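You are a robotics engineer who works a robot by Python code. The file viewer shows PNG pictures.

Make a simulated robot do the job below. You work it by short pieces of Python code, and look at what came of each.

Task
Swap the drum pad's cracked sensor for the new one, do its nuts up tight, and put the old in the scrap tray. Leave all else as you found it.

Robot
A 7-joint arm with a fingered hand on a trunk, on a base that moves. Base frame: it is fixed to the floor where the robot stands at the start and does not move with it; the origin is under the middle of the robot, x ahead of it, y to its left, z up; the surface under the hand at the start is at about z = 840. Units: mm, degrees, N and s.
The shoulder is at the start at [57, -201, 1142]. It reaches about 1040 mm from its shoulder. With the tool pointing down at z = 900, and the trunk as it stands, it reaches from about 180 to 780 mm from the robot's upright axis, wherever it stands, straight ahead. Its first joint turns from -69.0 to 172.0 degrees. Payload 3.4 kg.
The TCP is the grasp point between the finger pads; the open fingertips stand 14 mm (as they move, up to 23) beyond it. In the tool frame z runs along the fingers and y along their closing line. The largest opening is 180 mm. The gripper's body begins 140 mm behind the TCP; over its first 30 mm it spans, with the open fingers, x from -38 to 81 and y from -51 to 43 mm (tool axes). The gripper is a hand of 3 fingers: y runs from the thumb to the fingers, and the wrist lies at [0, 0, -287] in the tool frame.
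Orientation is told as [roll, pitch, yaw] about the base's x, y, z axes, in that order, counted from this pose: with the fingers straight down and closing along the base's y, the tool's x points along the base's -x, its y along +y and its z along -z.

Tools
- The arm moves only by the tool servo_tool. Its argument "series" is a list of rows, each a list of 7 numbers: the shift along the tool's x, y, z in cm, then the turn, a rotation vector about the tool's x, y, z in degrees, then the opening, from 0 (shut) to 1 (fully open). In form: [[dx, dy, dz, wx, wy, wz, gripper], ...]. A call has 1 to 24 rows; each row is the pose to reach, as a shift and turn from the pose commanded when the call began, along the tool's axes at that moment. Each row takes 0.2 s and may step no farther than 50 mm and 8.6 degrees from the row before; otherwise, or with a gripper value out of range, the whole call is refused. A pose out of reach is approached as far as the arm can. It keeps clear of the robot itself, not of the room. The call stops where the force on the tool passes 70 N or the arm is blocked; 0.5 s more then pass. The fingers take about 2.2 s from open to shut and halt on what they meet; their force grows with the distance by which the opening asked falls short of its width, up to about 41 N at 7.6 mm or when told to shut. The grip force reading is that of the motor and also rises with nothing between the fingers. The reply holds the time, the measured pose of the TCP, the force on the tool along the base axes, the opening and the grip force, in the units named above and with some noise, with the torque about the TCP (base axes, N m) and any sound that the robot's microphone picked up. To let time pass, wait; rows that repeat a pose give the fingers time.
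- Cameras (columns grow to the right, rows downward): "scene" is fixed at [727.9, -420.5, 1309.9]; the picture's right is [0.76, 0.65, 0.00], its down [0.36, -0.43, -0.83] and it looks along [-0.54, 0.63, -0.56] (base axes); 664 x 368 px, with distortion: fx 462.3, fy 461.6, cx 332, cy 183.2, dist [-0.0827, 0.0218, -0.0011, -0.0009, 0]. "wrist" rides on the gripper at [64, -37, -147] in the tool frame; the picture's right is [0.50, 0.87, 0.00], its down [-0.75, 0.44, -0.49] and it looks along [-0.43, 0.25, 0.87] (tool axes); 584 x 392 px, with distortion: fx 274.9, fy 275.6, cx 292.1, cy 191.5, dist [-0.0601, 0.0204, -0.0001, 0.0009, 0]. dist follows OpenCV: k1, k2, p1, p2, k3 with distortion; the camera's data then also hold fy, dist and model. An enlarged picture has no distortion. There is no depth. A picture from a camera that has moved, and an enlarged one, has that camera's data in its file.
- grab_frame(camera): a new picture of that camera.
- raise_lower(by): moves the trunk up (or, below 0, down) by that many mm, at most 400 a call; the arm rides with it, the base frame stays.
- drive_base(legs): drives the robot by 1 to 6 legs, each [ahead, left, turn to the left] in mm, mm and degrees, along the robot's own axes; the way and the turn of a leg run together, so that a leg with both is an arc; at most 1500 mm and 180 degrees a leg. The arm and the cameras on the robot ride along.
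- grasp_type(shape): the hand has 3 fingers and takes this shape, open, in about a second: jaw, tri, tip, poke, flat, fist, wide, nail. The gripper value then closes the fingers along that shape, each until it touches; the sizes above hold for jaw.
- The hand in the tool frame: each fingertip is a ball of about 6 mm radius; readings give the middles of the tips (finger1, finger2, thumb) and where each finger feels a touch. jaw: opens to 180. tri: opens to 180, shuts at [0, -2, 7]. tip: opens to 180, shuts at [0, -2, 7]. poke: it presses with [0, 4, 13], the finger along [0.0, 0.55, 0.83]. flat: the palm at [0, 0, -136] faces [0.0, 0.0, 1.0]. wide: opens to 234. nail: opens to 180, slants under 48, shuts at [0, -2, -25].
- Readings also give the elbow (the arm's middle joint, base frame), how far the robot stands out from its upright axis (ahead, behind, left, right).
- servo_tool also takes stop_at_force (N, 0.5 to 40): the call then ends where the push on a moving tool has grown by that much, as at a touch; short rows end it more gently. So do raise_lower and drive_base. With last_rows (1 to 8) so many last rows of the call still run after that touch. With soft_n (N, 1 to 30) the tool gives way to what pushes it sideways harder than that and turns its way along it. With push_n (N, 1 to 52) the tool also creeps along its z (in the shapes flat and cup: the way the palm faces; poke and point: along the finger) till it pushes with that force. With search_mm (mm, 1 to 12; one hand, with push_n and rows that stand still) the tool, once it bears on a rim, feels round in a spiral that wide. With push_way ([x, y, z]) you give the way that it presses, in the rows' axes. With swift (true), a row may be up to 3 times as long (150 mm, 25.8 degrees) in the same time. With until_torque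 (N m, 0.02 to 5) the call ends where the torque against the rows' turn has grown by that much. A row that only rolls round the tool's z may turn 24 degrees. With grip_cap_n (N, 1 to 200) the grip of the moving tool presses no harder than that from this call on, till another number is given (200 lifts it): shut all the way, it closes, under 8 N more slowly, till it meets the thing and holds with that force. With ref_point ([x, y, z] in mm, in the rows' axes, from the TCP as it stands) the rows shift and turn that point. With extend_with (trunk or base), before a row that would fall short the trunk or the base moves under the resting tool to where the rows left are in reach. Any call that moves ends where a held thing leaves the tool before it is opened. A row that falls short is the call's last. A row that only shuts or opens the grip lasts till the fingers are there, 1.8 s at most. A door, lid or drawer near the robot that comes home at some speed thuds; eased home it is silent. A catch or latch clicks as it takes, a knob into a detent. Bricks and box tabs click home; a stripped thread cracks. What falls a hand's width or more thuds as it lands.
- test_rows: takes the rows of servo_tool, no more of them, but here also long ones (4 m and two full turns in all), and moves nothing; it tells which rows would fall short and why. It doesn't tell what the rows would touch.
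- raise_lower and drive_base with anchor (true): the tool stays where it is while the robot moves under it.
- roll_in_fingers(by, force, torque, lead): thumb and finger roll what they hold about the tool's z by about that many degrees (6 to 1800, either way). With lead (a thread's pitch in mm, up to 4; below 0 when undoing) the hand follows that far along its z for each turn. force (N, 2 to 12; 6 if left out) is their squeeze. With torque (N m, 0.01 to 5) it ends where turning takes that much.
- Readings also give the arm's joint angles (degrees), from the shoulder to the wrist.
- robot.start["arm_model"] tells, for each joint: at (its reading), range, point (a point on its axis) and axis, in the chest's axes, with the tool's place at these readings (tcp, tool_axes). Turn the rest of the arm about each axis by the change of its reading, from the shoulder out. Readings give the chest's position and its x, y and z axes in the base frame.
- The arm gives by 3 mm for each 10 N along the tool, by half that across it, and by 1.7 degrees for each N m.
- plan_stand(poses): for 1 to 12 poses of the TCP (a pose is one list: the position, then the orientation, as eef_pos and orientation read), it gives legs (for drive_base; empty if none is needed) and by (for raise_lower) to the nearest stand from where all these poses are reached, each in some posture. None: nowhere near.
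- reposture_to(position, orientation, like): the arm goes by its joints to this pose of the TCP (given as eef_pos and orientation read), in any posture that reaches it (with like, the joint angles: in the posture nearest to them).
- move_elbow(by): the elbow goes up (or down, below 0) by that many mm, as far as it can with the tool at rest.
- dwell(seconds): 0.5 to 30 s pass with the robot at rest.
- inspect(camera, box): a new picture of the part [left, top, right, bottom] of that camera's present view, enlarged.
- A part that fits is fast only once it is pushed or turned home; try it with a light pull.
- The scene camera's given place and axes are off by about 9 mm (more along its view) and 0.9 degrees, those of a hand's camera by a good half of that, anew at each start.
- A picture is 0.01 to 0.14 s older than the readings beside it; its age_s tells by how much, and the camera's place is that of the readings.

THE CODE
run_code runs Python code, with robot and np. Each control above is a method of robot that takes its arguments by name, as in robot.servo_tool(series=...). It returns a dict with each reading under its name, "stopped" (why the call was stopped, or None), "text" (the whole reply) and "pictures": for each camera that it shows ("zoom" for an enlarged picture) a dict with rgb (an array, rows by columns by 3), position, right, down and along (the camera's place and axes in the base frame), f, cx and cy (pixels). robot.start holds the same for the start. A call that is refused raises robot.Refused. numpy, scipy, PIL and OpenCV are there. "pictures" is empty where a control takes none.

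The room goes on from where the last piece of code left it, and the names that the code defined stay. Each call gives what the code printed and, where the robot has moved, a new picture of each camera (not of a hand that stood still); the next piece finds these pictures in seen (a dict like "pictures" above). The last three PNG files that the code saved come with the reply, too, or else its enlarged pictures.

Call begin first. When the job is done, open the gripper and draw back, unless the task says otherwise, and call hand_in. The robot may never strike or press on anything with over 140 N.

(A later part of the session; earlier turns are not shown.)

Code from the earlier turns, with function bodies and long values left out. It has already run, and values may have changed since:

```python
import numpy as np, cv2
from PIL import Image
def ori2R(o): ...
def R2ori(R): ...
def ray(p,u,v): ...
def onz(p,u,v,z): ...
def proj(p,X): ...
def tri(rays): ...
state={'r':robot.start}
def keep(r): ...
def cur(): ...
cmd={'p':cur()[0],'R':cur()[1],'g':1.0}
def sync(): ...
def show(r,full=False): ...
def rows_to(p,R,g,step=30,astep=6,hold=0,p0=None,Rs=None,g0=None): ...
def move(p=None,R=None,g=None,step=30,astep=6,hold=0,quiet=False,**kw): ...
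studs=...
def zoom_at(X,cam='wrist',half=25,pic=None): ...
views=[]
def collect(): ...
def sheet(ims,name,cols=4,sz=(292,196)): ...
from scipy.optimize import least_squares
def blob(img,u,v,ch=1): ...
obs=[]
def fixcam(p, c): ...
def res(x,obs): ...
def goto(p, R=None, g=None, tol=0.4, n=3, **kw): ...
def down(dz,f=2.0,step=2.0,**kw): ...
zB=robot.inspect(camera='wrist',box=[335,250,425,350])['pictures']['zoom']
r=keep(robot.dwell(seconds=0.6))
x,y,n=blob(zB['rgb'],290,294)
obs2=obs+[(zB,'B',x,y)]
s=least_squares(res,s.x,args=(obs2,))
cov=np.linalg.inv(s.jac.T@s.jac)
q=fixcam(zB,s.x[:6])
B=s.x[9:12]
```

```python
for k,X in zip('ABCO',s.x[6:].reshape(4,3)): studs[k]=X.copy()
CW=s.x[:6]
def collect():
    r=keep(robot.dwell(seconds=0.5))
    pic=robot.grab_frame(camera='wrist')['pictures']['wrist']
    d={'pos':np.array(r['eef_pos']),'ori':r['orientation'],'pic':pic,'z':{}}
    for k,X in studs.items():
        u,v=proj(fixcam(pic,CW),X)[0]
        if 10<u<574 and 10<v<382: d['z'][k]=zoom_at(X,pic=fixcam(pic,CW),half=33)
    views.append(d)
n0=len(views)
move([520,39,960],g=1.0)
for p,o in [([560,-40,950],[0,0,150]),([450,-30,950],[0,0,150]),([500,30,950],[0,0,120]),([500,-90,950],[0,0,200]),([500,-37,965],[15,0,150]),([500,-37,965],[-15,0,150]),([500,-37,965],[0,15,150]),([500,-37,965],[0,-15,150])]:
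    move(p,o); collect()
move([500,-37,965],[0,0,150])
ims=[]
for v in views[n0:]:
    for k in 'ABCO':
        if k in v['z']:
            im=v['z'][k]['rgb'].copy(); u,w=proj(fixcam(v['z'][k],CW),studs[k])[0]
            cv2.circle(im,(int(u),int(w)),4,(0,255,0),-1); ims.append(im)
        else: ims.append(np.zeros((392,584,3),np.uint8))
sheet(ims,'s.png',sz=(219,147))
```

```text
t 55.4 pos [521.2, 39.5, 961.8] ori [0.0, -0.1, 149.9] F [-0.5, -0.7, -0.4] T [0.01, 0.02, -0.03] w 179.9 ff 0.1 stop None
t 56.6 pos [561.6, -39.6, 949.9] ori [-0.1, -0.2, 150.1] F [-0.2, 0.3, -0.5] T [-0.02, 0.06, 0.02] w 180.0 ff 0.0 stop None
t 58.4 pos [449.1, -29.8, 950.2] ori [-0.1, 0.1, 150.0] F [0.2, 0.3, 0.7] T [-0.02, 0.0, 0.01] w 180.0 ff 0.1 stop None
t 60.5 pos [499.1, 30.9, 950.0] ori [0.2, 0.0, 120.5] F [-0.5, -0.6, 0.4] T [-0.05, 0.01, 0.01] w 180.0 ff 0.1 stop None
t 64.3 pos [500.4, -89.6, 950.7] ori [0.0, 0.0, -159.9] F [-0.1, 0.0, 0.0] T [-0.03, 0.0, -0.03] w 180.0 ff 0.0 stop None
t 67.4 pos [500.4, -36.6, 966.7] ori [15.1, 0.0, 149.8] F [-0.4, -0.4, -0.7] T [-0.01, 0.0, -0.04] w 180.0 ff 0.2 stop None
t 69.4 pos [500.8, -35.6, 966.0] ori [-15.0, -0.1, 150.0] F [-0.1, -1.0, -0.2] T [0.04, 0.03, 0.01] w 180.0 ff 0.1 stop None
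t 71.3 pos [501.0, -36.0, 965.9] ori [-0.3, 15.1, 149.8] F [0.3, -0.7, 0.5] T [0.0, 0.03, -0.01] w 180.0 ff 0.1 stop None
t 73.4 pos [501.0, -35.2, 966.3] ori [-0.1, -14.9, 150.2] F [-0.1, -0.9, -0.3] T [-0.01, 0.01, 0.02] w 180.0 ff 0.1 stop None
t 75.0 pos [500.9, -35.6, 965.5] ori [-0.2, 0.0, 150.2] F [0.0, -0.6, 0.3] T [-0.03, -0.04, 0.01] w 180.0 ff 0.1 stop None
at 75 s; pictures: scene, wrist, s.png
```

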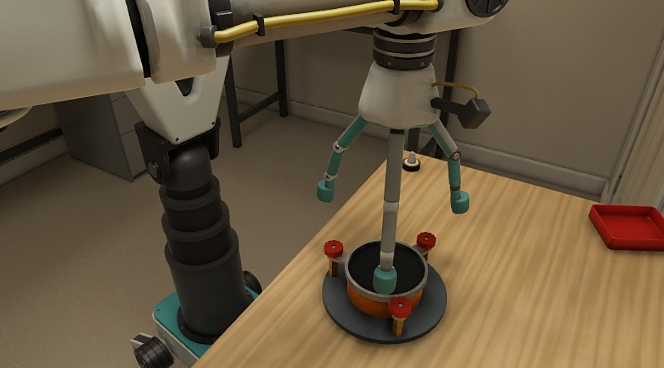

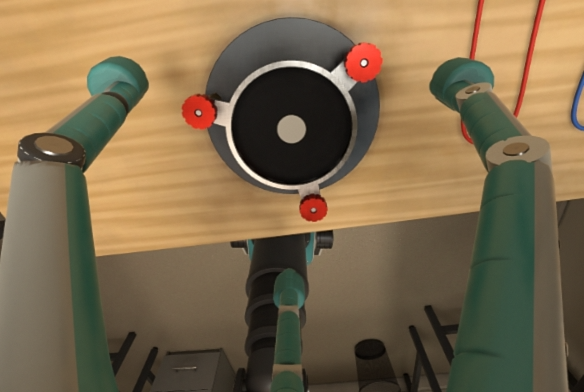

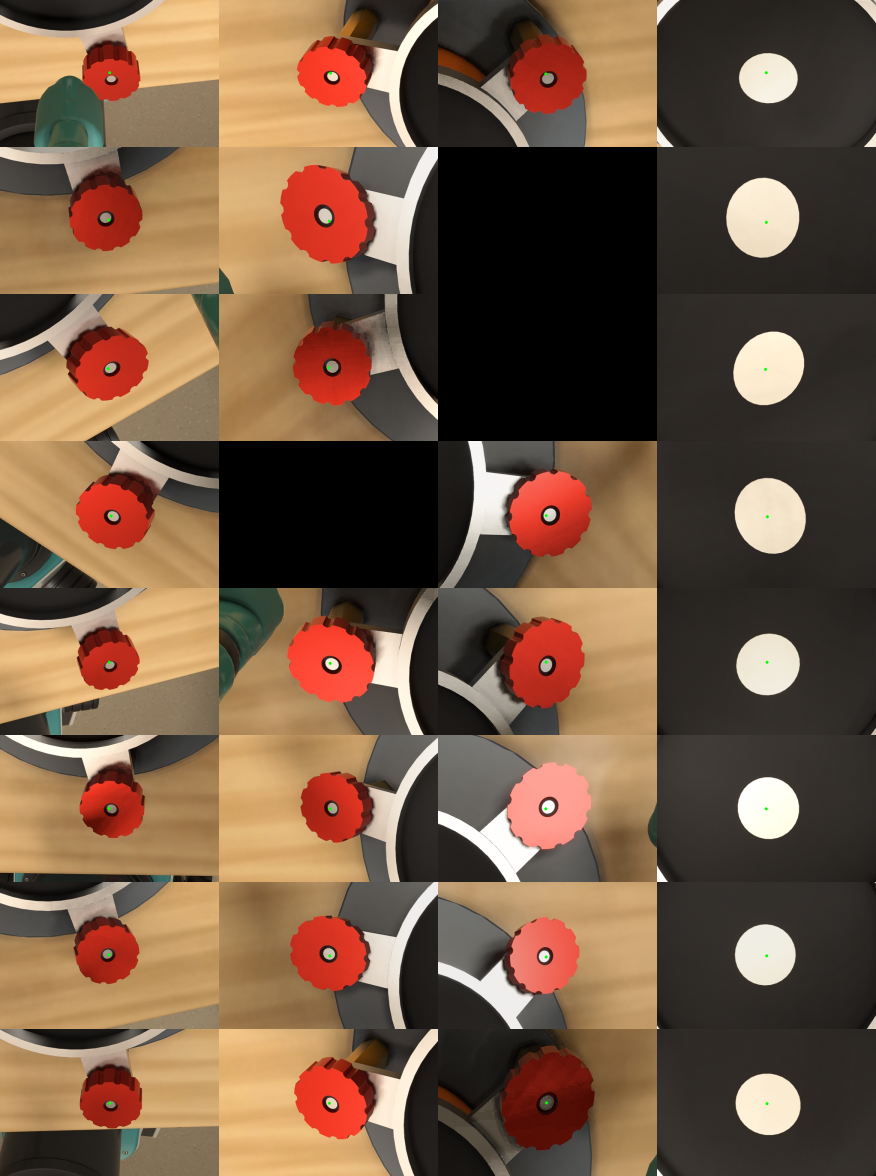

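```python
def find_stud(z,X):
    im=z['rgb']; u,w=proj(fixcam(z,CW),X)[0]
    g=cv2.GaussianBlur(im[:,:,2].astype(float)+im[:,:,1]-0.9*im[:,:,0],(0,0),4)
    yy,xx=np.mgrid[:im.shape[0],:im.shape[1]]
    g[(xx-u)**2+(yy-w)**2>28**2]=-999
    w,u=np.unravel_index(np.argmax(g),g.shape)
    return blob(im,u,w)
allobs=[(i//4,)+o for i,o in enumerate(obs)]+[(6,zB,'B',x,y)]
for i,v in enumerate(views[n0:]):
    for k in v['z']:
        a,b,n=find_stud(v['z'][k],studs[k])
        print(k,n,end=' ')
        if k=='O' or 200<n<1500: allobs.append((7+i,v['z'][k],k,a,b))
    print()
NV=7+len(views)-n0
def res2(x,sig=0.7):
    c=x[:6]; P=dict(zip('ABCO',x[6:18].reshape(4,3))); D=x[18:].reshape(-1,6); out=[]
    for i,p,k,u,v in allobs:
        q=fixcam(p,c+np.r_[0,0,0,D[i,3:]]); q['position']=q['position']+D[i,:3]; dist=np.linalg.norm(P[k]-q['position'])
        out+=list((proj(q,P[k])[0]-[u,v])/p['f']*dist/0.1)
    return np.r_[out,c[:3]/4,c[3:]/0.5,(D[:,:3]/sig).ravel(),(D[:,3:]/0.1).ravel()]
s2=least_squares(res2,np.r_[s.x,np.zeros(NV*6)])
print(s2.x[:6].round(2)); print(s2.x[6:18].reshape(4,3).round(2)); print(s2.x[18:].reshape(-1,6).round(2)); print(np.std(s2.fun[:2*len(allobs)])*.1)
cov=np.linalg.inv(s2.jac.T@s2.jac); print(np.sqrt(np.diag(cov))[:18].round(2))
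```

```text
A 319 B 539 C 692 O 16307 
A 626 B 1099 O 32366 
A 602 B 793 O 28639 
A 619 C 905 O 29755 
A 366 B 861 C 848 O 21674 
A 475 B 565 C 939 O 21094 
A 488 B 741 C 695 O 20517 
A 380 B 666 C 1059 O 22150 
[ 1.44  2.83  3.07 -0.25  0.14 -0.45]
[[430.75 -57.9  899.11]
 [518.72  34.98 899.15]
 [555.19 -87.63 899.26]
 [501.6  -36.86 883.5 ]]
[[ 0.13  0.72  0.75 -0.04 -0.01 -0.01]
 [-0.66 -0.54 -0.57  0.05  0.01  0.05]
 [ 0.61  0.27  0.33  0.01 -0.02 -0.  ]
 [-0.4  -0.54  0.29 -0.01  0.02  0.03]
 [-0.21  0.49 -0.12  0.04 -0.03  0.06]
 [ 0.6  -0.35 -0.37 -0.05  0.06 -0.05]
 [ 0.03 -0.67  0.31 -0.02  0.04 -0.02]
 [ 0.92  0.52 -0.36  0.09 -0.04 -0.06]
 [-0.81 -1.19 -0.47 -0.06  0.05  0.02]
 [ 0.58  0.48  0.33 -0.06  0.02 -0.01]
 [-0.66  0.58 -0.75 -0.02 -0.05 -0.02]
 [ 0.54  0.01  0.13  0.06 -0.   -0.01]
 [-0.38  0.56 -0.19 -0.01 -0.06  0.02]
 [-0.3  -0.5   0.62 -0.03  0.05 -0.02]
 [ 0.    0.16  0.07  0.03 -0.03 -0.  ]]
0.04748530982423765
[0.48 0.76 1.33 0.07 0.13 0.17 0.39 0.38 1.44 0.36 0.36 1.43 0.35 0.36
 1.43 0.26 0.26 1.45]
at 75 s; pictures: none, as the robot has not moved
```

```python
CW=s2.x[:6]; DV=s2.x[18:].reshape(-1,6)
for k,X in zip('ABCO',s2.x[6:18].reshape(4,3)): studs[k]=X.copy()
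def camv(p,i):
    q=fixcam(p,CW+np.r_[0,0,0,DV[i,3:]]); q['position']=q['position']+DV[i,:3]; return q
def circ(im,q,c,rad,col=(0,255,0),sc=1,n=90):
    t=np.linspace(0,2*np.pi,n)
    P=proj(q,np.stack([c[0]+rad*np.cos(t),c[1]+rad*np.sin(t),np.full(n,c[2])],1))
    for p in P:
        if np.all(np.abs(p)<5000): cv2.circle(im,(int(round((p[0]+.5)*sc-.5)),int(round((p[1]+.5)*sc-.5))),1,col,-1)
q=camv(zB,6); im=cv2.resize(zB['rgb'],None,fx=2,fy=2,interpolation=cv2.INTER_CUBIC)
B=studs['B'];O=studs['O']
circ(im,q,[B[0],B[1],900.5],13,sc=2); circ(im,q,[B[0],B[1],890.5],13,(0,255,255),sc=2); circ(im,q,[B[0],B[1],886.5],9,(0,0,255),sc=2)
circ(im,q,[B[0],B[1],848],6,(255,255,0),sc=2); circ(im,q,[O[0],O[1],848],86,(255,0,255),sc=2,n=400); circ(im,q,[O[0],O[1],840],86,(255,255,255),sc=2,n=400)
Image.fromarray(im).save('a.png')
v=views[n0]; q=camv(v['pic'],7); im=cv2.resize(v['pic']['rgb'],None,fx=4,fy=4,interpolation=cv2.INTER_CUBIC)
circ(im,q,[O[0],O[1],890.5],55,sc=4);circ(im,q,[O[0],O[1],890.5],50,(0,255,255),sc=4); circ(im,q,[O[0],O[1],848],86,(255,0,255),sc=4,n=200)
Image.fromarray(im[200:1100,700:1700]).save('b.png')
```

```text
at 75 s; pictures: a.png, b.png
```

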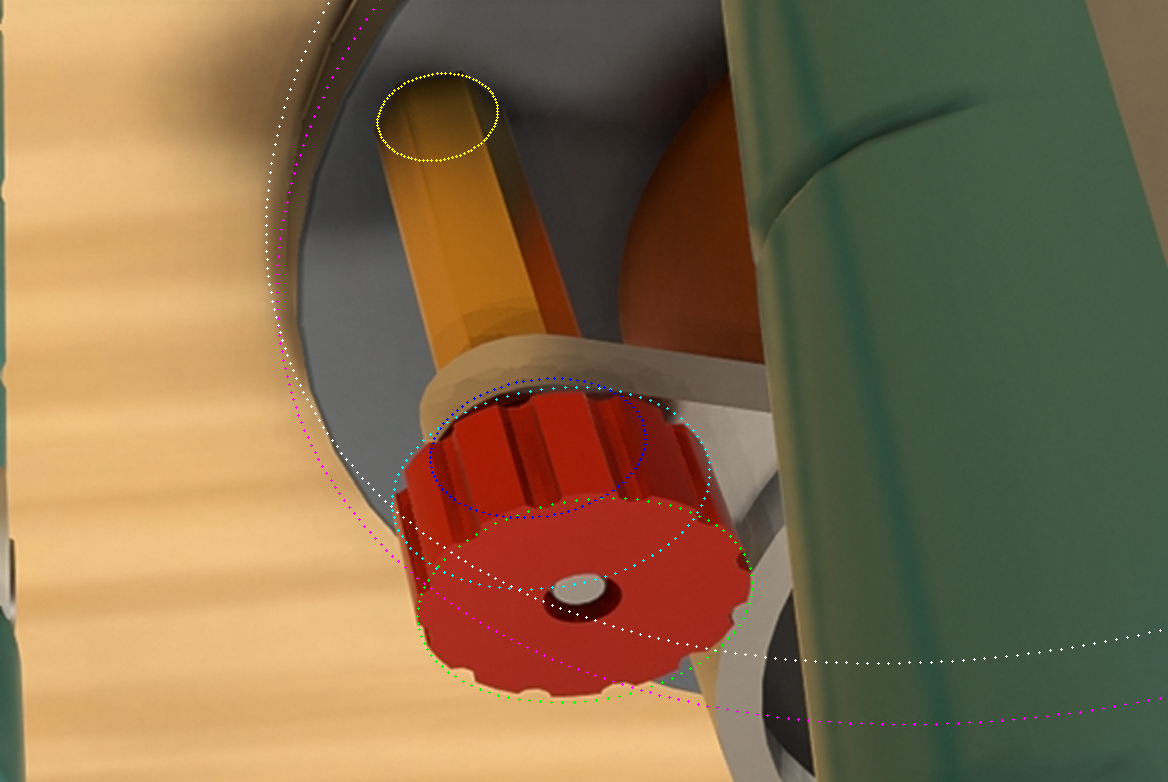

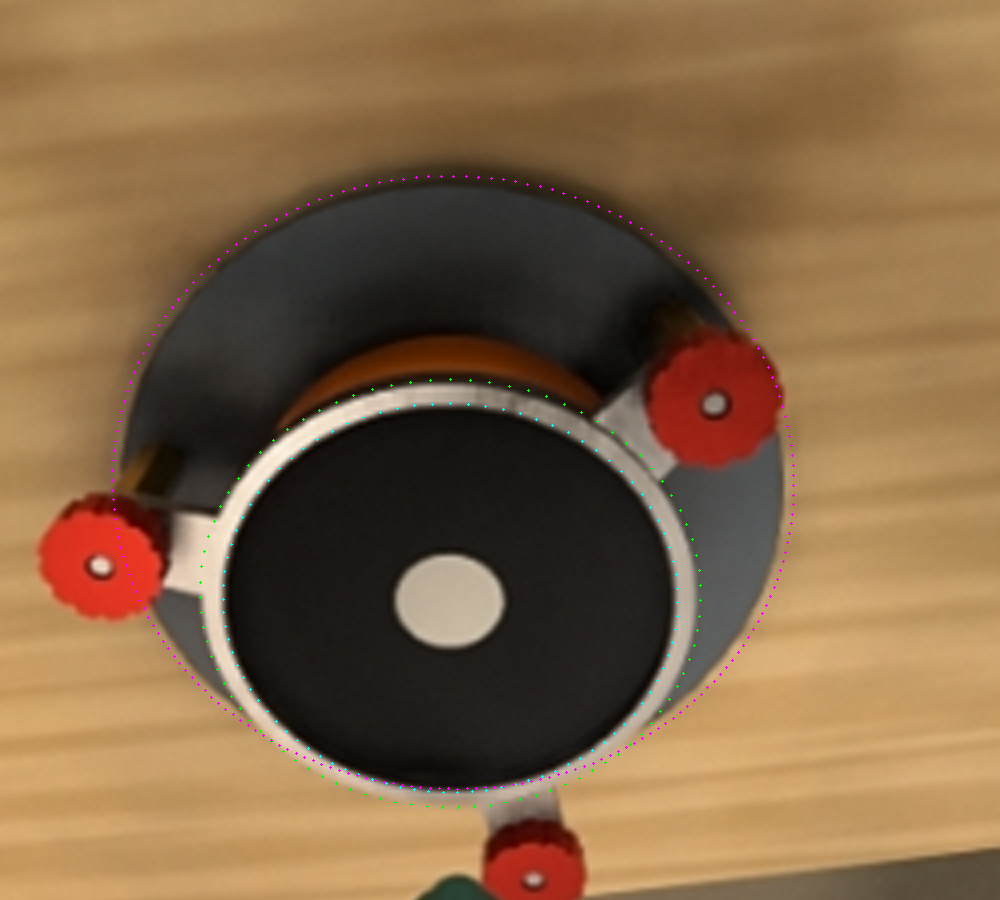

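```python
YAW=166.5
def at(k,z): return np.array([studs[k][0],studs[k][1],z])
goto(at('B',945),[0,0,YAW],g=0.22)
goto(at('B',925))
r=down(20.5,f=3,step=2)
r=keep(robot.dwell(seconds=0.6)); print(r['text'])
z=robot.inspect(camera='scene',box=[385,195,465,275])
z=robot.inspect(camera='wrist',box=[200,90,380,230])
```

```text
t 77.9 pos [518.4, 35.4, 945.0] ori [0.0, 0.3, 166.6] F [0.7, -0.2, 0.5] T [-0.02, -0.05, 0.0] w 38.9 ff 0.1 stop None
t 80.1 pos [519.7, 34.4, 925.7] ori [0.0, -0.1, 166.6] F [0.5, -0.1, 0.0] T [-0.02, 0.0, 0.02] w 39.0 ff 0.0 stop None
t 82.7 pos [519.7, 34.9, 904.6] ori [0.0, 0.0, 166.6] F [-0.3, 0.1, -0.3] T [0.03, -0.01, 0.0] w 39.0 ff 0.0 stop None
time: 83.3
eef_pos: [519.8, 34.7, 904.4]
orientation: [0.0, -0.1, 166.6]
ft_force: [-0.2, 1.0, 0.1]
mean force: [-0.24, 0.14, -0.09]
ft_torque: [-0.02, -0.01, 0.01]
gripper_width: 39.0
finger_force: 0.1
shape: tip
fingertips: [[22.5, 12.7, 7.3], [-23.3, 12.8, 6.9], [-0.1, -26.3, 6.6]]
joint angles: [104.8, 20.4, -96.9, 89.9, -82.1, 86.3, -7.7]
elbow: [421.3, -304.7, 1211.3]
trunk travel left (down, up): [-264.0, 278.0]
robot x, y, heading: [-0.6, 1.6, 0.1]
stands out: [629.0, 256.0, 239.0, 379.0]
chest position: [36.7, -3.7, 1161.0]
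chest axes: [[0.9942, 0.0003, -0.1076], [0.0, 1.0, 0.0026], [0.1076, -0.0026, 0.9942]]
at 83 s; pictures: scene, wrist, 165_zoom.png, 166_zoom.png
```

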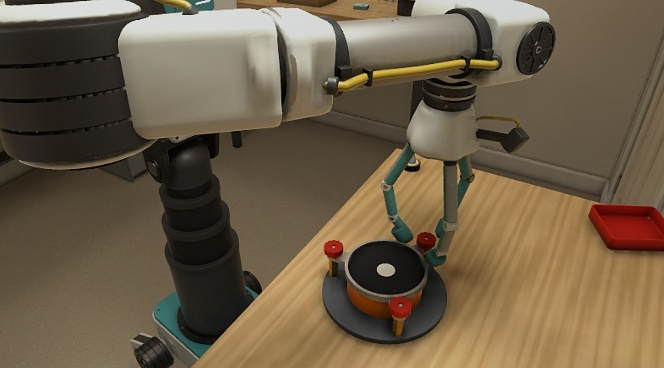

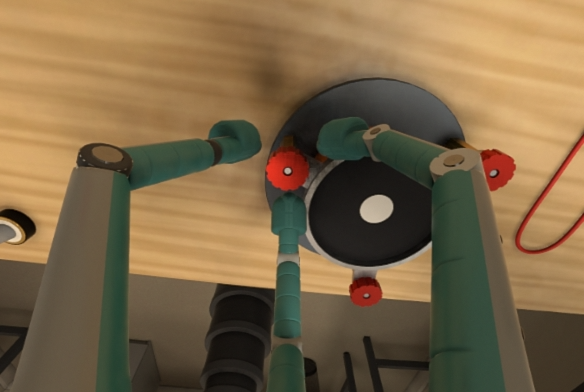

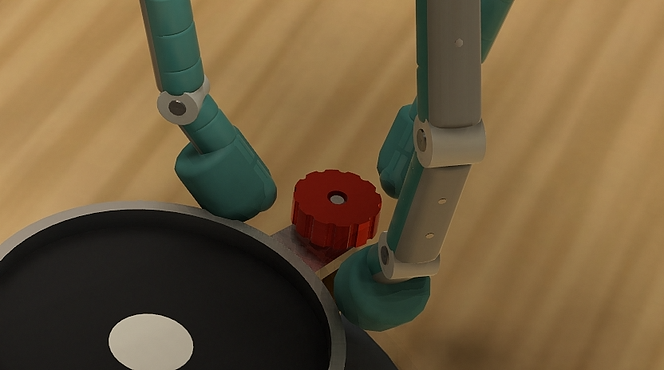

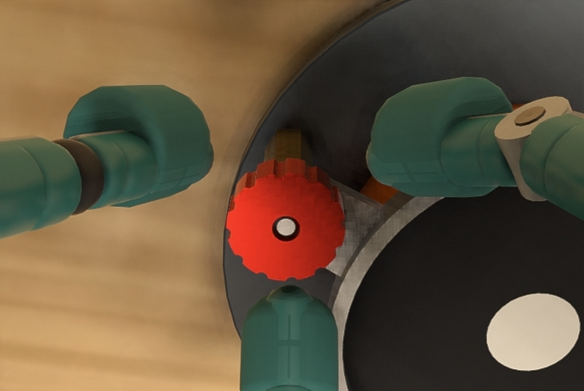

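```python
def stud_now(k,zs=None):
    X=studs[k].copy()
    pic=robot.grab_frame(camera='wrist')['pictures']['wrist']
    z=zoom_at(X,pic=fixcam(pic,CW),half=33)
    a,b,n=find_stud(z,X)
    return onz(fixcam(z,CW),a,b,zs or X[2]),n,z
P,n,z=stud_now('B'); print(P,n,P-cur()[0])
r=keep(robot.dwell(seconds=1)); print(r['eef_pos'],r['mean force'])
cmd['p']=cur()[0]
move([P[0],P[1],904.4])
P,n,z=stud_now('B'); print(P,n,P-cur()[0])
r=move(g=0.0,hold=3,grip_cap_n=6); print(r['text'])
z=robot.inspect(camera='scene',box=[385,195,465,275])
z=robot.inspect(camera='wrist',box=[230,120,350,210])
```

```text
[518.24398323  35.21637071 899.15443472] 1061 [-1.55601677  0.51637071 -5.24556528]
[519.8, 34.7, 904.4] [-0.04, 0.13, -0.15]
t 85.0 pos [518.5, 34.9, 904.8] ori [0.0, 0.0, 166.5] F [-0.4, -0.6, 0.0] T [0.03, 0.07, 0.02] w 39.0 ff 0.1 stop None
[519.80901651  35.04812544 899.15443472] 1071 [ 1.30901651  0.14812544 -5.64556528]
t 86.7 pos [518.4, 34.9, 904.6] ori [0.0, -0.1, 166.5] F [0.1, -0.2, -0.5] T [-0.01, 0.0, 0.0] w 22.3 ff 3.9 stop None
time: 86.7
eef_pos: [518.4, 34.9, 904.6]
orientation: [0.0, -0.1, 166.5]
ft_force: [0.1, -0.2, -0.5]
mean force: [-0.03, 0.05, 0.01]
ft_torque: [-0.01, 0.0, 0.0]
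gripper_width: 22.3
finger_force: 3.9
shape: tip
fingertips: [[14.4, 9.0, 7.3], [-15.8, 9.5, 7.2], [-0.3, -17.4, 6.5]]
touch: [[10.8, 6.7, 7.0], [-10.6, 6.9, 6.6], [-0.6, -13.5, 7.2]]
joint angles: [104.8, 20.4, -96.9, 90.3, -82.1, 86.3, -7.4]
elbow: [420.3, -306.9, 1211.6]
joints allow a turn about the tool's z of: [180.0, -160.0]
trunk travel left (down, up): [-264.0, 278.0]
robot x, y, heading: [-0.6, 1.6, 0.1]
stands out: [627.0, 256.0, 239.0, 380.0]
chest position: [36.7, -3.7, 1161.0]
chest axes: [[0.9942, 0.0003, -0.1077], [0.0, 1.0, 0.0026], [0.1077, -0.0026, 0.9942]]
at 87 s; pictures: scene, wrist, 173_zoom.png, 175_zoom.png, 176_zoom.png
```

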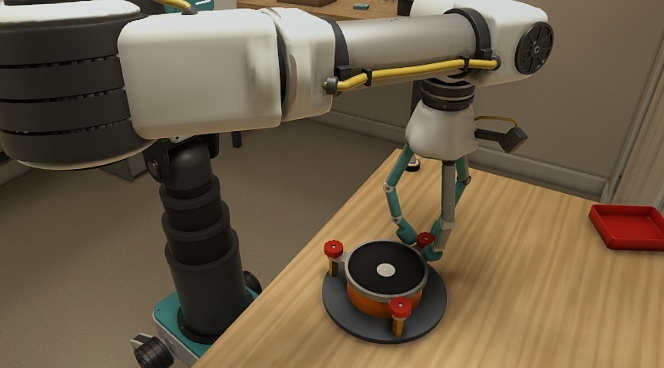

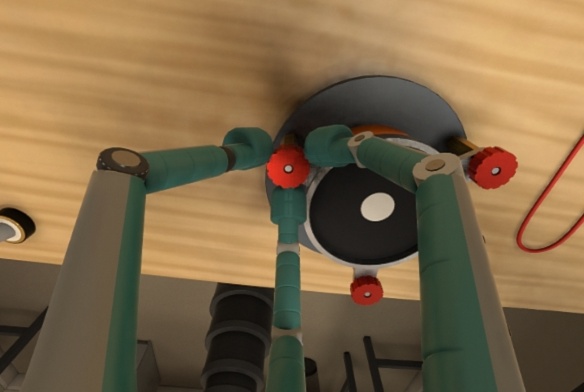

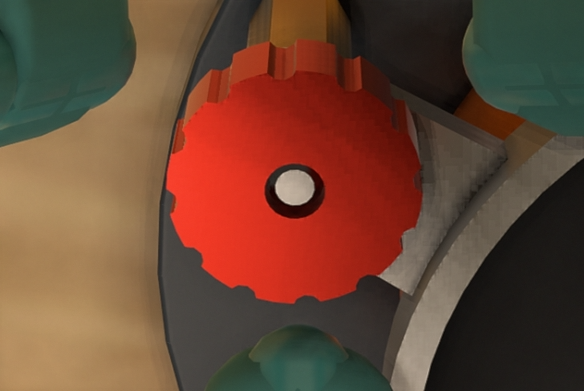

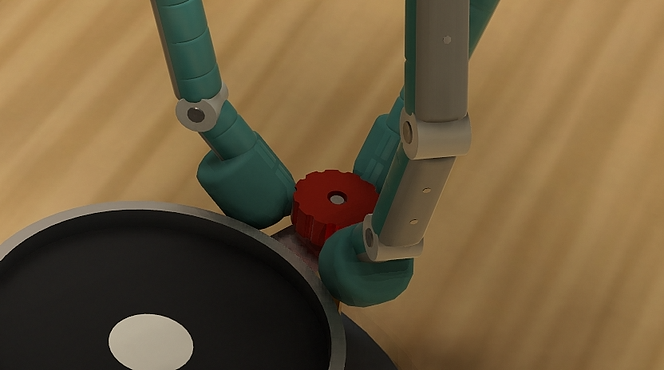

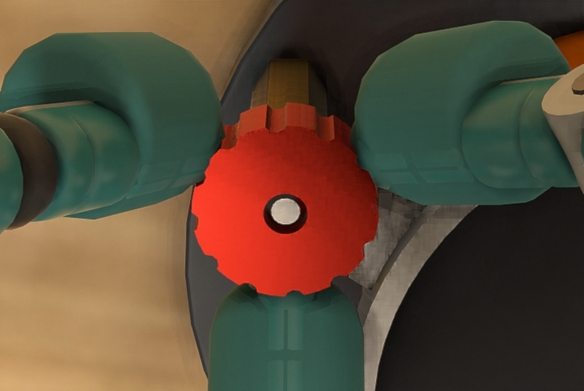

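```python
sB0=robot.inspect(camera='scene',box=[400,222,452,262])['pictures']['zoom']
r=keep(robot.roll_in_fingers(by=-100,force=8,lead=-1.0)); print(r['text']); sync()
sB1=robot.inspect(camera='scene',box=[400,222,452,262])['pictures']['zoom']
z=robot.inspect(camera='wrist',box=[230,120,350,210])
```

```text
time: 94.6
eef_pos: [518.0, 36.3, 904.7]
orientation: [0.1, 0.0, -93.4]
ft_force: [0.1, -0.3, 0.6]
mean force: [0.17, -0.5, 0.11]
ft_torque: [-0.02, 0.01, 0.01]
gripper_width: 31.1
finger_force: 0.1
shape: tip
fingertips: [[18.9, 11.5, 6.4], [-18.5, 11.7, 6.9], [0.6, -21.8, 6.4]]
joint angles: [98.3, 20.6, -87.7, 90.3, -88.2, 93.1, -106.9]
elbow: [422.6, -311.1, 1173.1]
trunk travel left (down, up): [-264.0, 278.0]
robot x, y, heading: [-0.6, 1.6, 0.1]
stands out: [627.0, 256.0, 239.0, 377.0]
chest position: [36.4, -3.3, 1159.8]
chest axes: [[0.994, 0.0003, -0.109], [0.0, 1.0, 0.0026], [0.109, -0.0026, 0.994]]
fingers rolled: -100.0
strokes: 2
at 95 s; pictures: scene, wrist, 178_zoom.png, 180_zoom.png, 181_zoom.png
```

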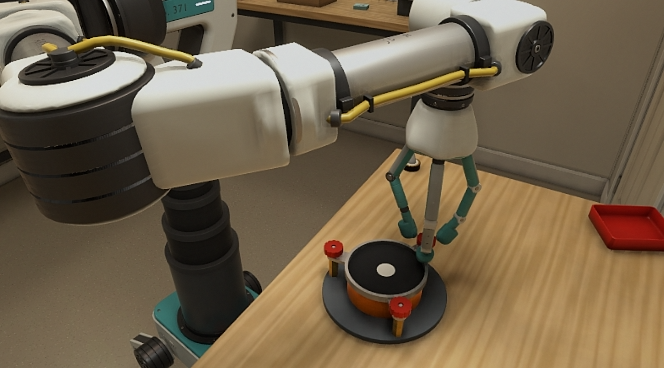

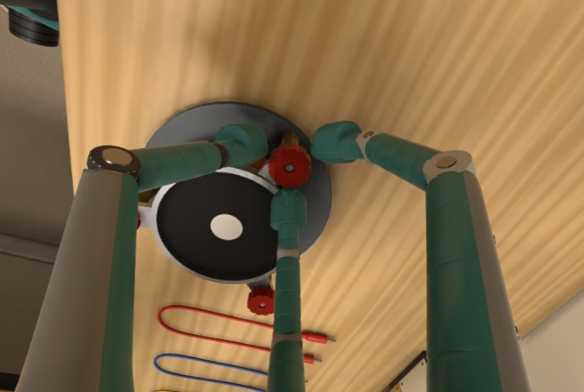

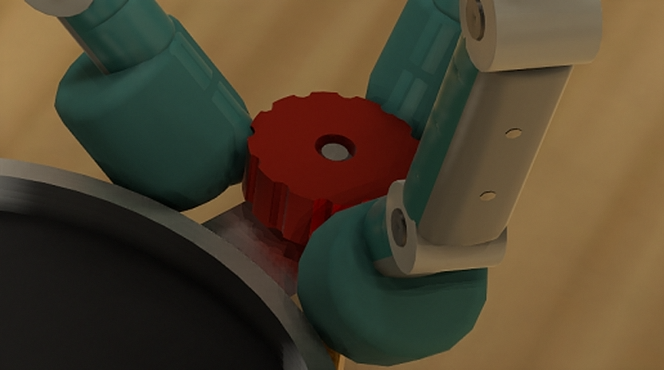

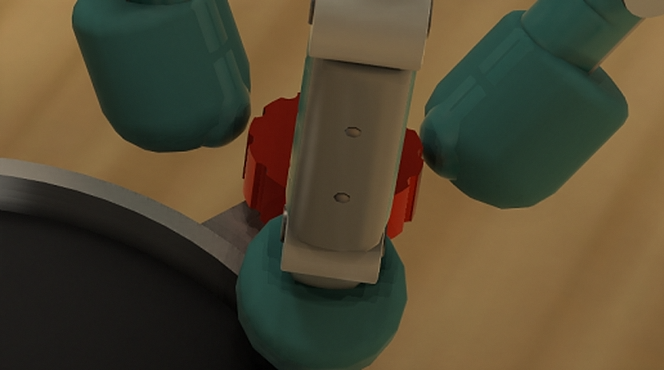

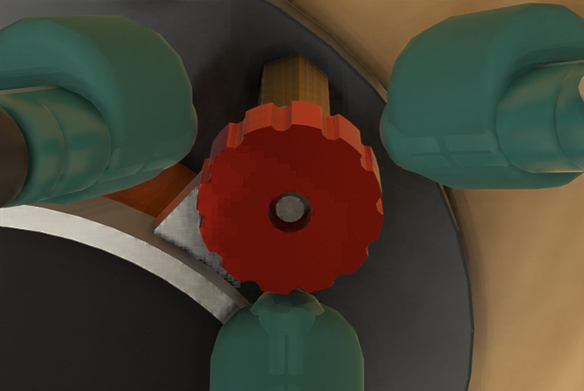

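```python
r=keep(robot.roll_in_fingers(by=-260,force=8,lead=-1.0)); print(r['text']); sync()
r=move(R=[0,0,YAW],g=0.2,astep=8)
sB1=robot.inspect(camera='scene',box=[400,222,452,262])['pictures']['zoom']
z=robot.inspect(camera='wrist',box=[230,120,350,210])
```

```text
time: 126.3
eef_pos: [519.1, 35.0, 905.6]
orientation: [0.2, 0.1, 166.6]
ft_force: [-0.1, -0.2, 0.5]
mean force: [0.17, -0.48, -0.2]
ft_torque: [-0.02, -0.04, 0.01]
gripper_width: 31.2
finger_force: 0.2
shape: tip
fingertips: [[19.3, 10.9, 8.3], [-19.5, 11.8, 7.2], [0.2, -23.1, 7.3]]
joint angles: [95.5, 20.1, -83.8, 90.0, -90.9, 96.3, -6.8]
elbow: [423.9, -303.4, 1157.9]
trunk travel left (down, up): [-266.0, 276.0]
robot x, y, heading: [-0.6, 1.6, 0.1]
stands out: [628.0, 256.0, 239.0, 377.0]
chest position: [36.4, -3.3, 1159.8]
chest axes: [[0.994, 0.0003, -0.1091], [0.0, 1.0, 0.0026], [0.1091, -0.0026, 0.994]]
fingers rolled: -260.0
strokes: 3
t 126.8 pos [519.1, 34.9, 905.7] ori [0.2, 0.1, 166.6] F [-0.4, 0.1, -1.2] T [0.0, 0.01, -0.01] w 34.8 ff 0.0 stop None
at 127 s; pictures: scene, wrist, 185_zoom.png, 186_zoom.png
```

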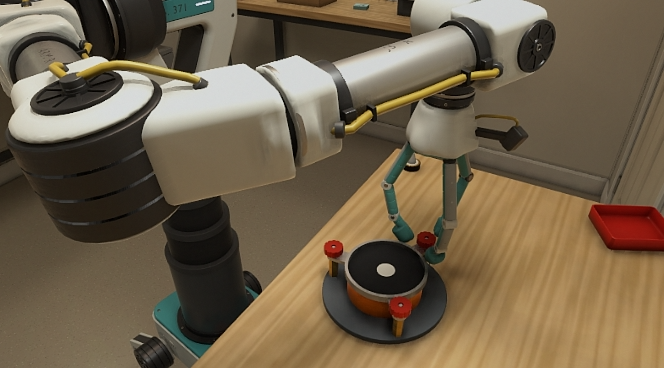

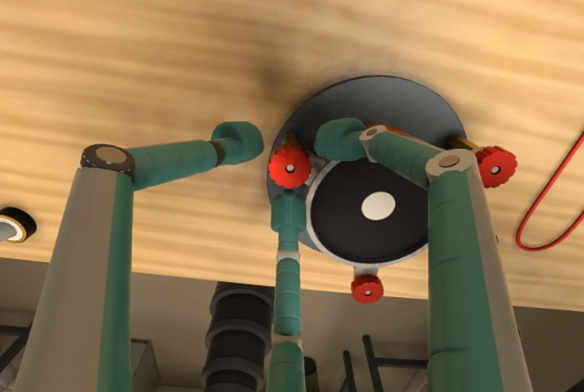

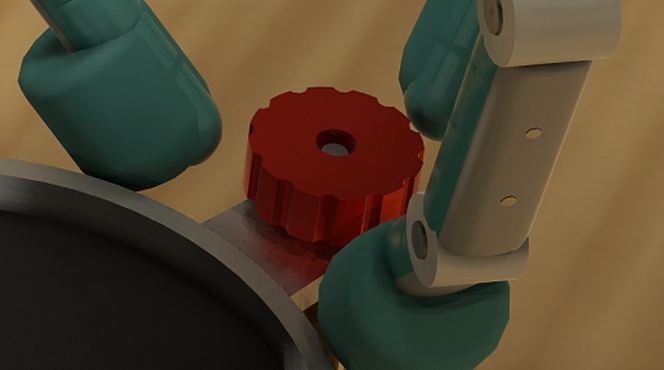

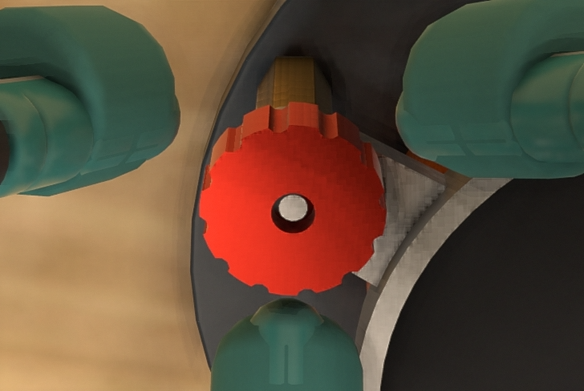

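```python
print(sB1['f'])
r=keep(robot.roll_in_fingers(by=-1080,force=6,lead=-1.0)); print(r['text']); sync()
sB2=robot.inspect(camera='scene',box=[400,222,452,262])['pictures']['zoom']
z=robot.inspect(camera='wrist',box=[230,120,350,210])
```

```text
4203.0
time: 189.8
eef_pos: [518.0, 37.4, 906.8]
orientation: [-0.1, 0.4, -54.3]
ft_force: [-1.0, 0.4, 0.5]
mean force: [0.2, -0.16, 0.13]
ft_torque: [0.01, -0.02, 0.03]
gripper_width: 30.1
finger_force: 0.0
shape: tip
fingertips: [[17.7, 10.3, 7.2], [-17.7, 10.1, 7.6], [-0.3, -20.2, 7.7]]
joint angles: [93.7, 20.1, -81.2, 89.9, -92.0, 98.0, -146.2]
elbow: [425.0, -303.4, 1148.4]
trunk travel left (down, up): [-266.0, 276.0]
robot x, y, heading: [-0.6, 1.6, 0.1]
stands out: [629.0, 256.0, 239.0, 379.0]
chest position: [36.4, -3.3, 1159.8]
chest axes: [[0.994, 0.0003, -0.1091], [0.0, 1.0, 0.0026], [0.1091, -0.0026, 0.994]]
fingers rolled: -860.0
strokes: 6
at 190 s; pictures: scene, wrist, 189_zoom.png, 190_zoom.png
```

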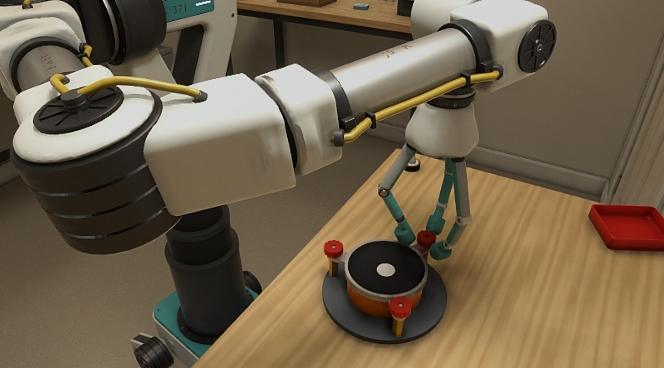

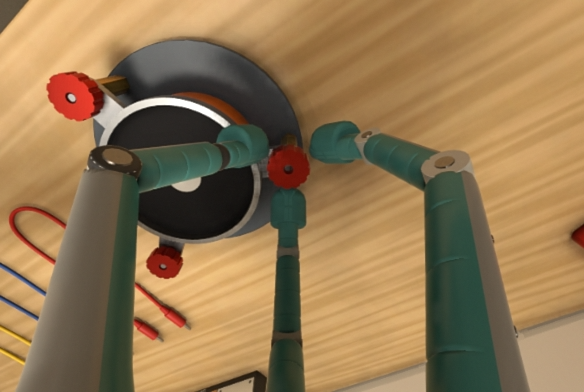

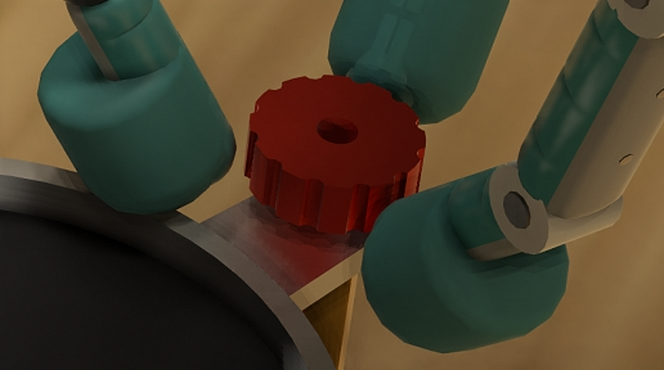

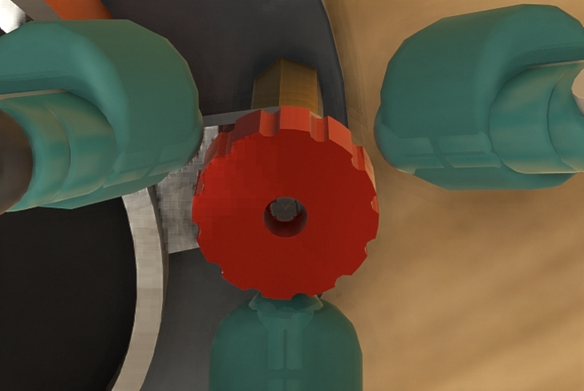

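```python
def turn_to(yaw_target, cur_yaw, p=None, g=None, step=20):
    # pure roll about vertical by explicit signed amount
    d=yaw_target-cur_yaw
    n=int(np.ceil(abs(d)/step))
    g=cmd['g'] if g is None else g
    if n==0: return state['r']
    rows=[[0,0,0,0,0,float(-d*(i+1)/n),g] for i in range(n)]
    r=keep(robot.servo_tool(series=rows)); cmd['g']=g; sync(); return r
def yaw_now():
    # unwrapped yaw, from the last joint
    r=state['r']; y=r['orientation'][2]; est=160-r['joint angles'][6]
    return y+360*round((est-y)/360)
cmd['g']=0.2
print(yaw_now())
r=turn_to(YAW,yaw_now()); show(r)
goto(at('B',908),[0,0,YAW])
r=keep(robot.roll_in_fingers(by=-1080,force=6,lead=-1.0)); print(r['text']); sync()
sB2=robot.inspect(camera='scene',box=[400,222,452,262])['pictures']['zoom']
z=robot.inspect(camera='wrist',box=[230,120,350,210])
```

```text
305.7
t 191.8 pos [518.7, 35.5, 908.0] ori [-0.3, -0.3, 166.4] F [-0.1, 0.3, -0.3] T [0.02, 0.0, 0.0] w 37.4 ff 0.1 stop None
t 194.0 pos [519.0, 35.9, 908.3] ori [0.1, 0.0, 166.4] F [0.1, 0.3, -1.2] T [-0.01, 0.01, 0.01] w 37.4 ff 0.2 stop None
time: 203.8
eef_pos: [520.3, 35.1, 912.4]
orientation: [0.0, -0.1, -53.5]
ft_force: [-1.6, 0.3, 0.9]
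ft_torque: [0.02, 0.02, -0.01]
gripper_width: 22.3
finger_force: 6.2
shape: tip
fingertips: [[16.2, 7.7, 6.6], [-14.1, 7.0, 7.2], [0.3, -16.7, 7.2]]
touch: [[11.9, 6.0, 7.0], [-11.2, 5.6, 6.8], [1.1, -12.1, 6.8]]
joint angles: [94.3, 19.9, -81.0, 89.7, -91.9, 98.6, -146.9]
elbow: [428.2, -300.7, 1152.4]
trunk travel left (down, up): [-266.0, 276.0]
robot x, y, heading: [-0.6, 1.6, 0.1]
stands out: [630.0, 256.0, 239.0, 378.0]
chest position: [36.3, -3.4, 1159.8]
chest axes: [[0.994, 0.0003, -0.109], [0.0, 1.0, 0.0026], [0.109, -0.0026, 0.994]]
fingers rolled: -140.0
strokes: 2
stopped: it has come off its thread and is still held
at 204 s; pictures: scene, wrist, 198_zoom.png, 199_zoom.png
```

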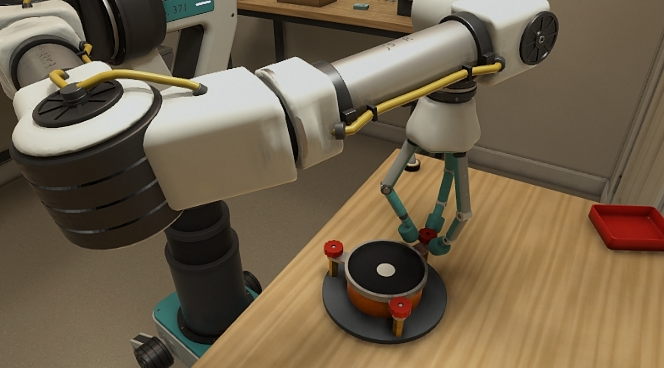

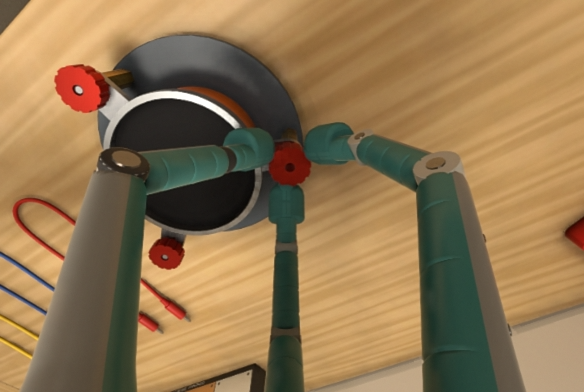

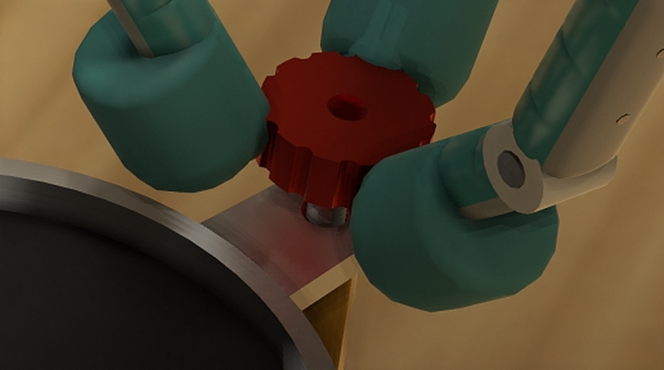

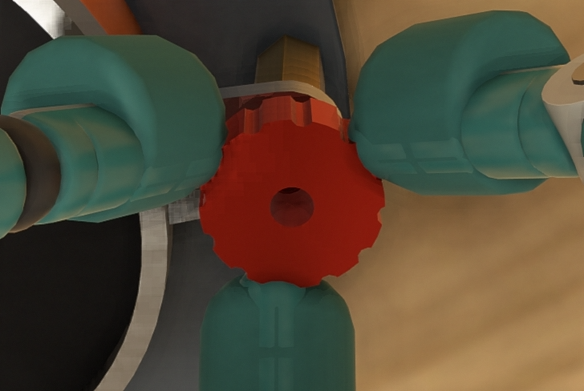

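```python
cmd['g']=0.0
r=move(cmd['p']+[-0.7,0,14],step=2,grip_cap_n=8)
r=move(cmd['p']+[0,0,25],step=6)
print(r['text'])
sB2=robot.inspect(camera='scene',box=[395,200,460,262])['pictures']['zoom']
z=robot.inspect(camera='wrist',box=[230,110,350,210])
```

```text
t 205.8 pos [519.3, 35.0, 927.4] ori [0.0, -0.1, -53.5] F [0.5, 0.8, 0.0] T [0.03, 0.01, 0.0] w 22.3 ff 8.5 stop None
t 207.2 pos [518.5, 33.8, 953.0] ori [0.0, -0.1, -53.5] F [0.4, -1.5, -0.3] T [0.0, -0.01, -0.04] w 22.3 ff 7.4 stop None
time: 207.2
eef_pos: [518.5, 33.8, 953.0]
orientation: [0.0, -0.1, -53.5]
ft_force: [0.4, -1.5, -0.3]
ft_torque: [0.0, -0.01, -0.04]
gripper_width: 22.3
finger_force: 7.4
shape: tip
fingertips: [[15.3, 8.0, 6.6], [-14.9, 7.9, 6.7], [0.1, -16.1, 6.8]]
touch: [[12.2, 7.0, 7.7], [-11.3, 5.6, 7.2], [1.5, -11.9, 7.3]]
joint angles: [97.3, 19.5, -79.2, 88.8, -89.3, 101.5, -146.9]
elbow: [423.0, -299.2, 1174.1]
joints allow a turn about the tool's z of: [320.0, -20.0]
trunk travel left (down, up): [-266.0, 276.0]
robot x, y, heading: [-0.6, 1.6, 0.1]
stands out: [630.0, 256.0, 239.0, 377.0]
chest position: [36.3, -3.3, 1159.8]
chest axes: [[0.994, 0.0003, -0.109], [0.0, 1.0, 0.0026], [0.109, -0.0026, 0.994]]
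at 207 s; pictures: scene, wrist, 203_zoom.png, 204_zoom.png
```

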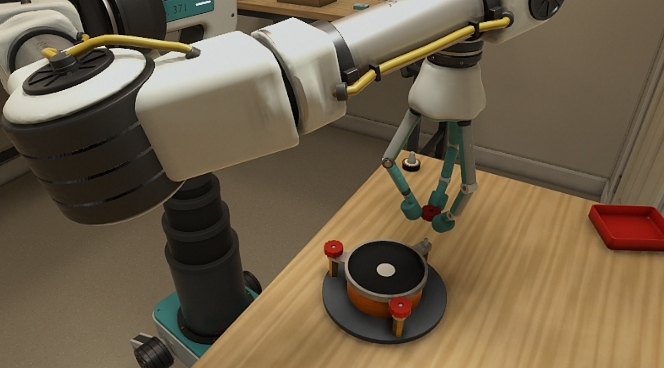

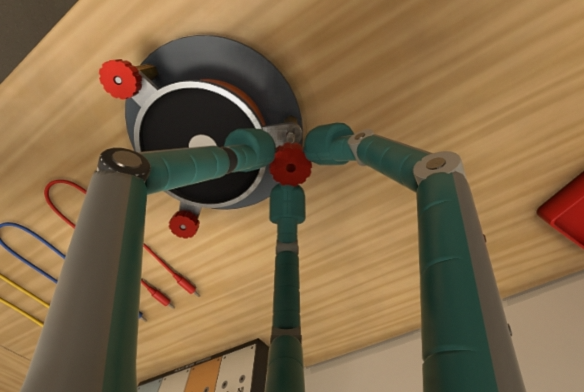

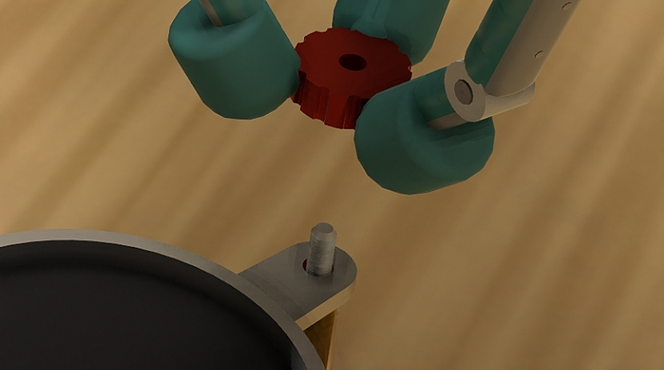

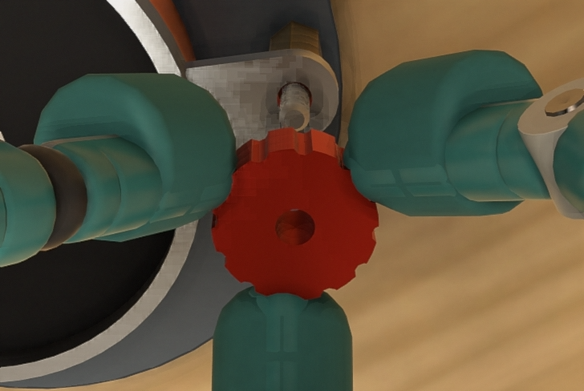

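```python
park={'B':np.array([520.,135.]),'A':np.array([425.,110.]),'C':np.array([465.,190.])}
def set_down_nut(k):
    r=turn_to(YAW,yaw_now(),step=12)
    goto([*park[k],950],[0,0,YAW],n=0)
    goto([*park[k],866],n=1)
    r=down(18,f=2.5,step=1.0)
    print(r['text'])
    return r
r=set_down_nut('B')
z=zoom_at([*park['B'],848],cam='scene',half=22)
z=robot.inspect(camera='wrist',box=[230,110,350,210])
```

```text
t 211.5 pos [520.1, 133.2, 951.3] ori [0.2, 0.2, 166.5] F [-0.2, 0.6, -0.8] T [-0.03, -0.01, 0.03] w 22.1 ff 8.1 stop None
t 213.3 pos [517.8, 134.7, 866.9] ori [0.1, 0.3, 166.4] F [-0.1, -0.4, 0.0] T [0.02, 0.01, 0.01] w 22.1 ff 7.7 stop None
STOPPED: stopped in row 13: the force on the tool changed by as much as was asked; the commanded pose now lies on the row's line, as far along as the tool got
t 216.4 pos [520.0, 136.5, 855.3] ori [0.1, 0.3, 166.4] F [0.2, -0.7, 0.5] T [0.0, -0.01, -0.03] w 22.4 ff 7.2 stop stopped in row 13: the force on the tool changed by as much as was asked; the commanded pose now lies on the row's line, as far along as the tool got
time: 216.4
eef_pos: [520.0, 136.5, 855.3]
orientation: [0.1, 0.3, 166.4]
ft_force: [0.2, -0.7, 0.5]
ft_torque: [0.0, -0.01, -0.03]
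gripper_width: 22.4
finger_force: 7.2
shape: tip
fingertips: [[15.3, 8.0, 6.6], [-15.8, 7.0, 7.1], [0.1, -15.6, 6.9]]
touch: [[11.3, 7.3, 6.9], [-11.7, 5.3, 7.8], [0.1, -12.1, 6.9]]
joint angles: [91.3, 6.1, -85.3, 78.2, -95.9, 93.2, -4.7]
elbow: [434.5, -210.5, 1129.0]
joints allow a turn about the tool's z of: [180.0, -160.0]
trunk travel left (down, up): [-266.0, 276.0]
robot x, y, heading: [-0.6, 1.6, 0.1]
stands out: [628.0, 256.0, 239.0, 280.0]
chest position: [35.4, -1.9, 1160.1]
chest axes: [[0.994, 0.0002, -0.109], [0.0, 1.0, 0.0016], [0.109, -0.0016, 0.994]]
stopped in row 13: the force on the tool changed by as much as was asked; the commanded pose now lies on the row's line, as far along as the tool got
at 216 s; pictures: scene, wrist, 212_zoom.png, 213_zoom.png
```

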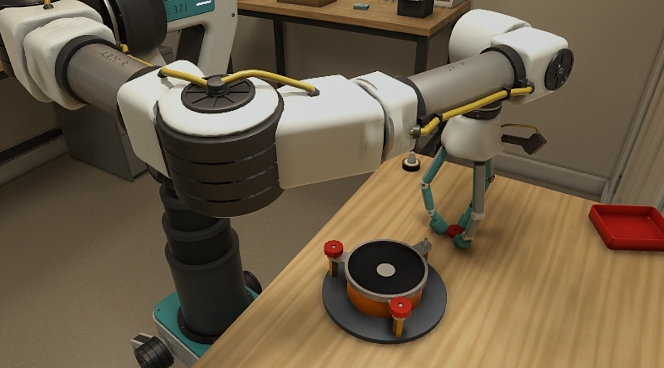

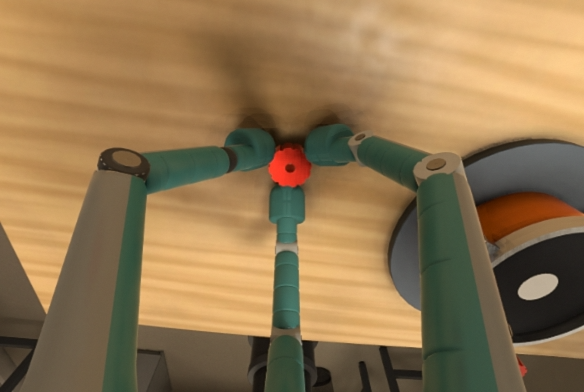

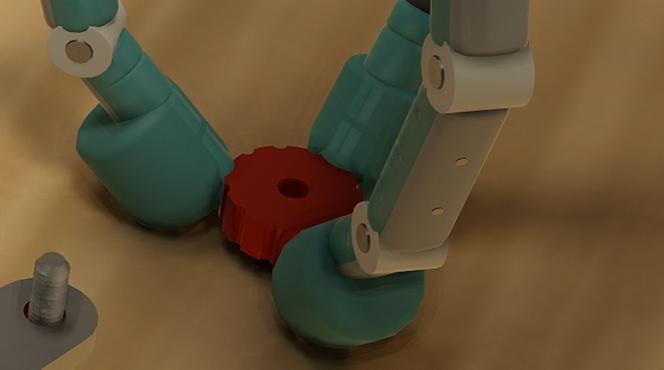

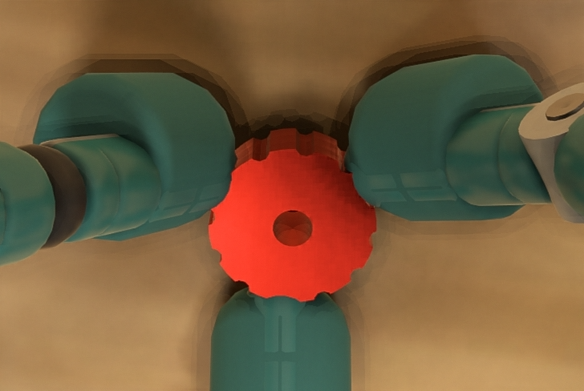

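```python
def release_up(g=0.2,up=60):
    r=move(cmd['p']+[0,0,0.3],g=0.15,hold=2,quiet=True)
    r=move(g=g,hold=1,quiet=True)
    r=move(cmd['p']+[0,0,up],step=10); return r
release_up()
z=zoom_at([*park['B'],848],cam='scene',half=22)
pic=robot.grab_frame(camera='wrist')['pictures']['wrist']
z=zoom_at([*park['B'],850],pic=fixcam(pic,CW),half=33)
```

```text
t 220.1 pos [520.7, 134.5, 915.5] ori [0.1, 0.3, 166.4] F [0.3, -0.2, -0.3] T [0.0, 0.02, 0.0] w 35.6 ff 0.2 stop None
at 220 s; pictures: scene, wrist, 219_zoom.png, 221_zoom.png
```

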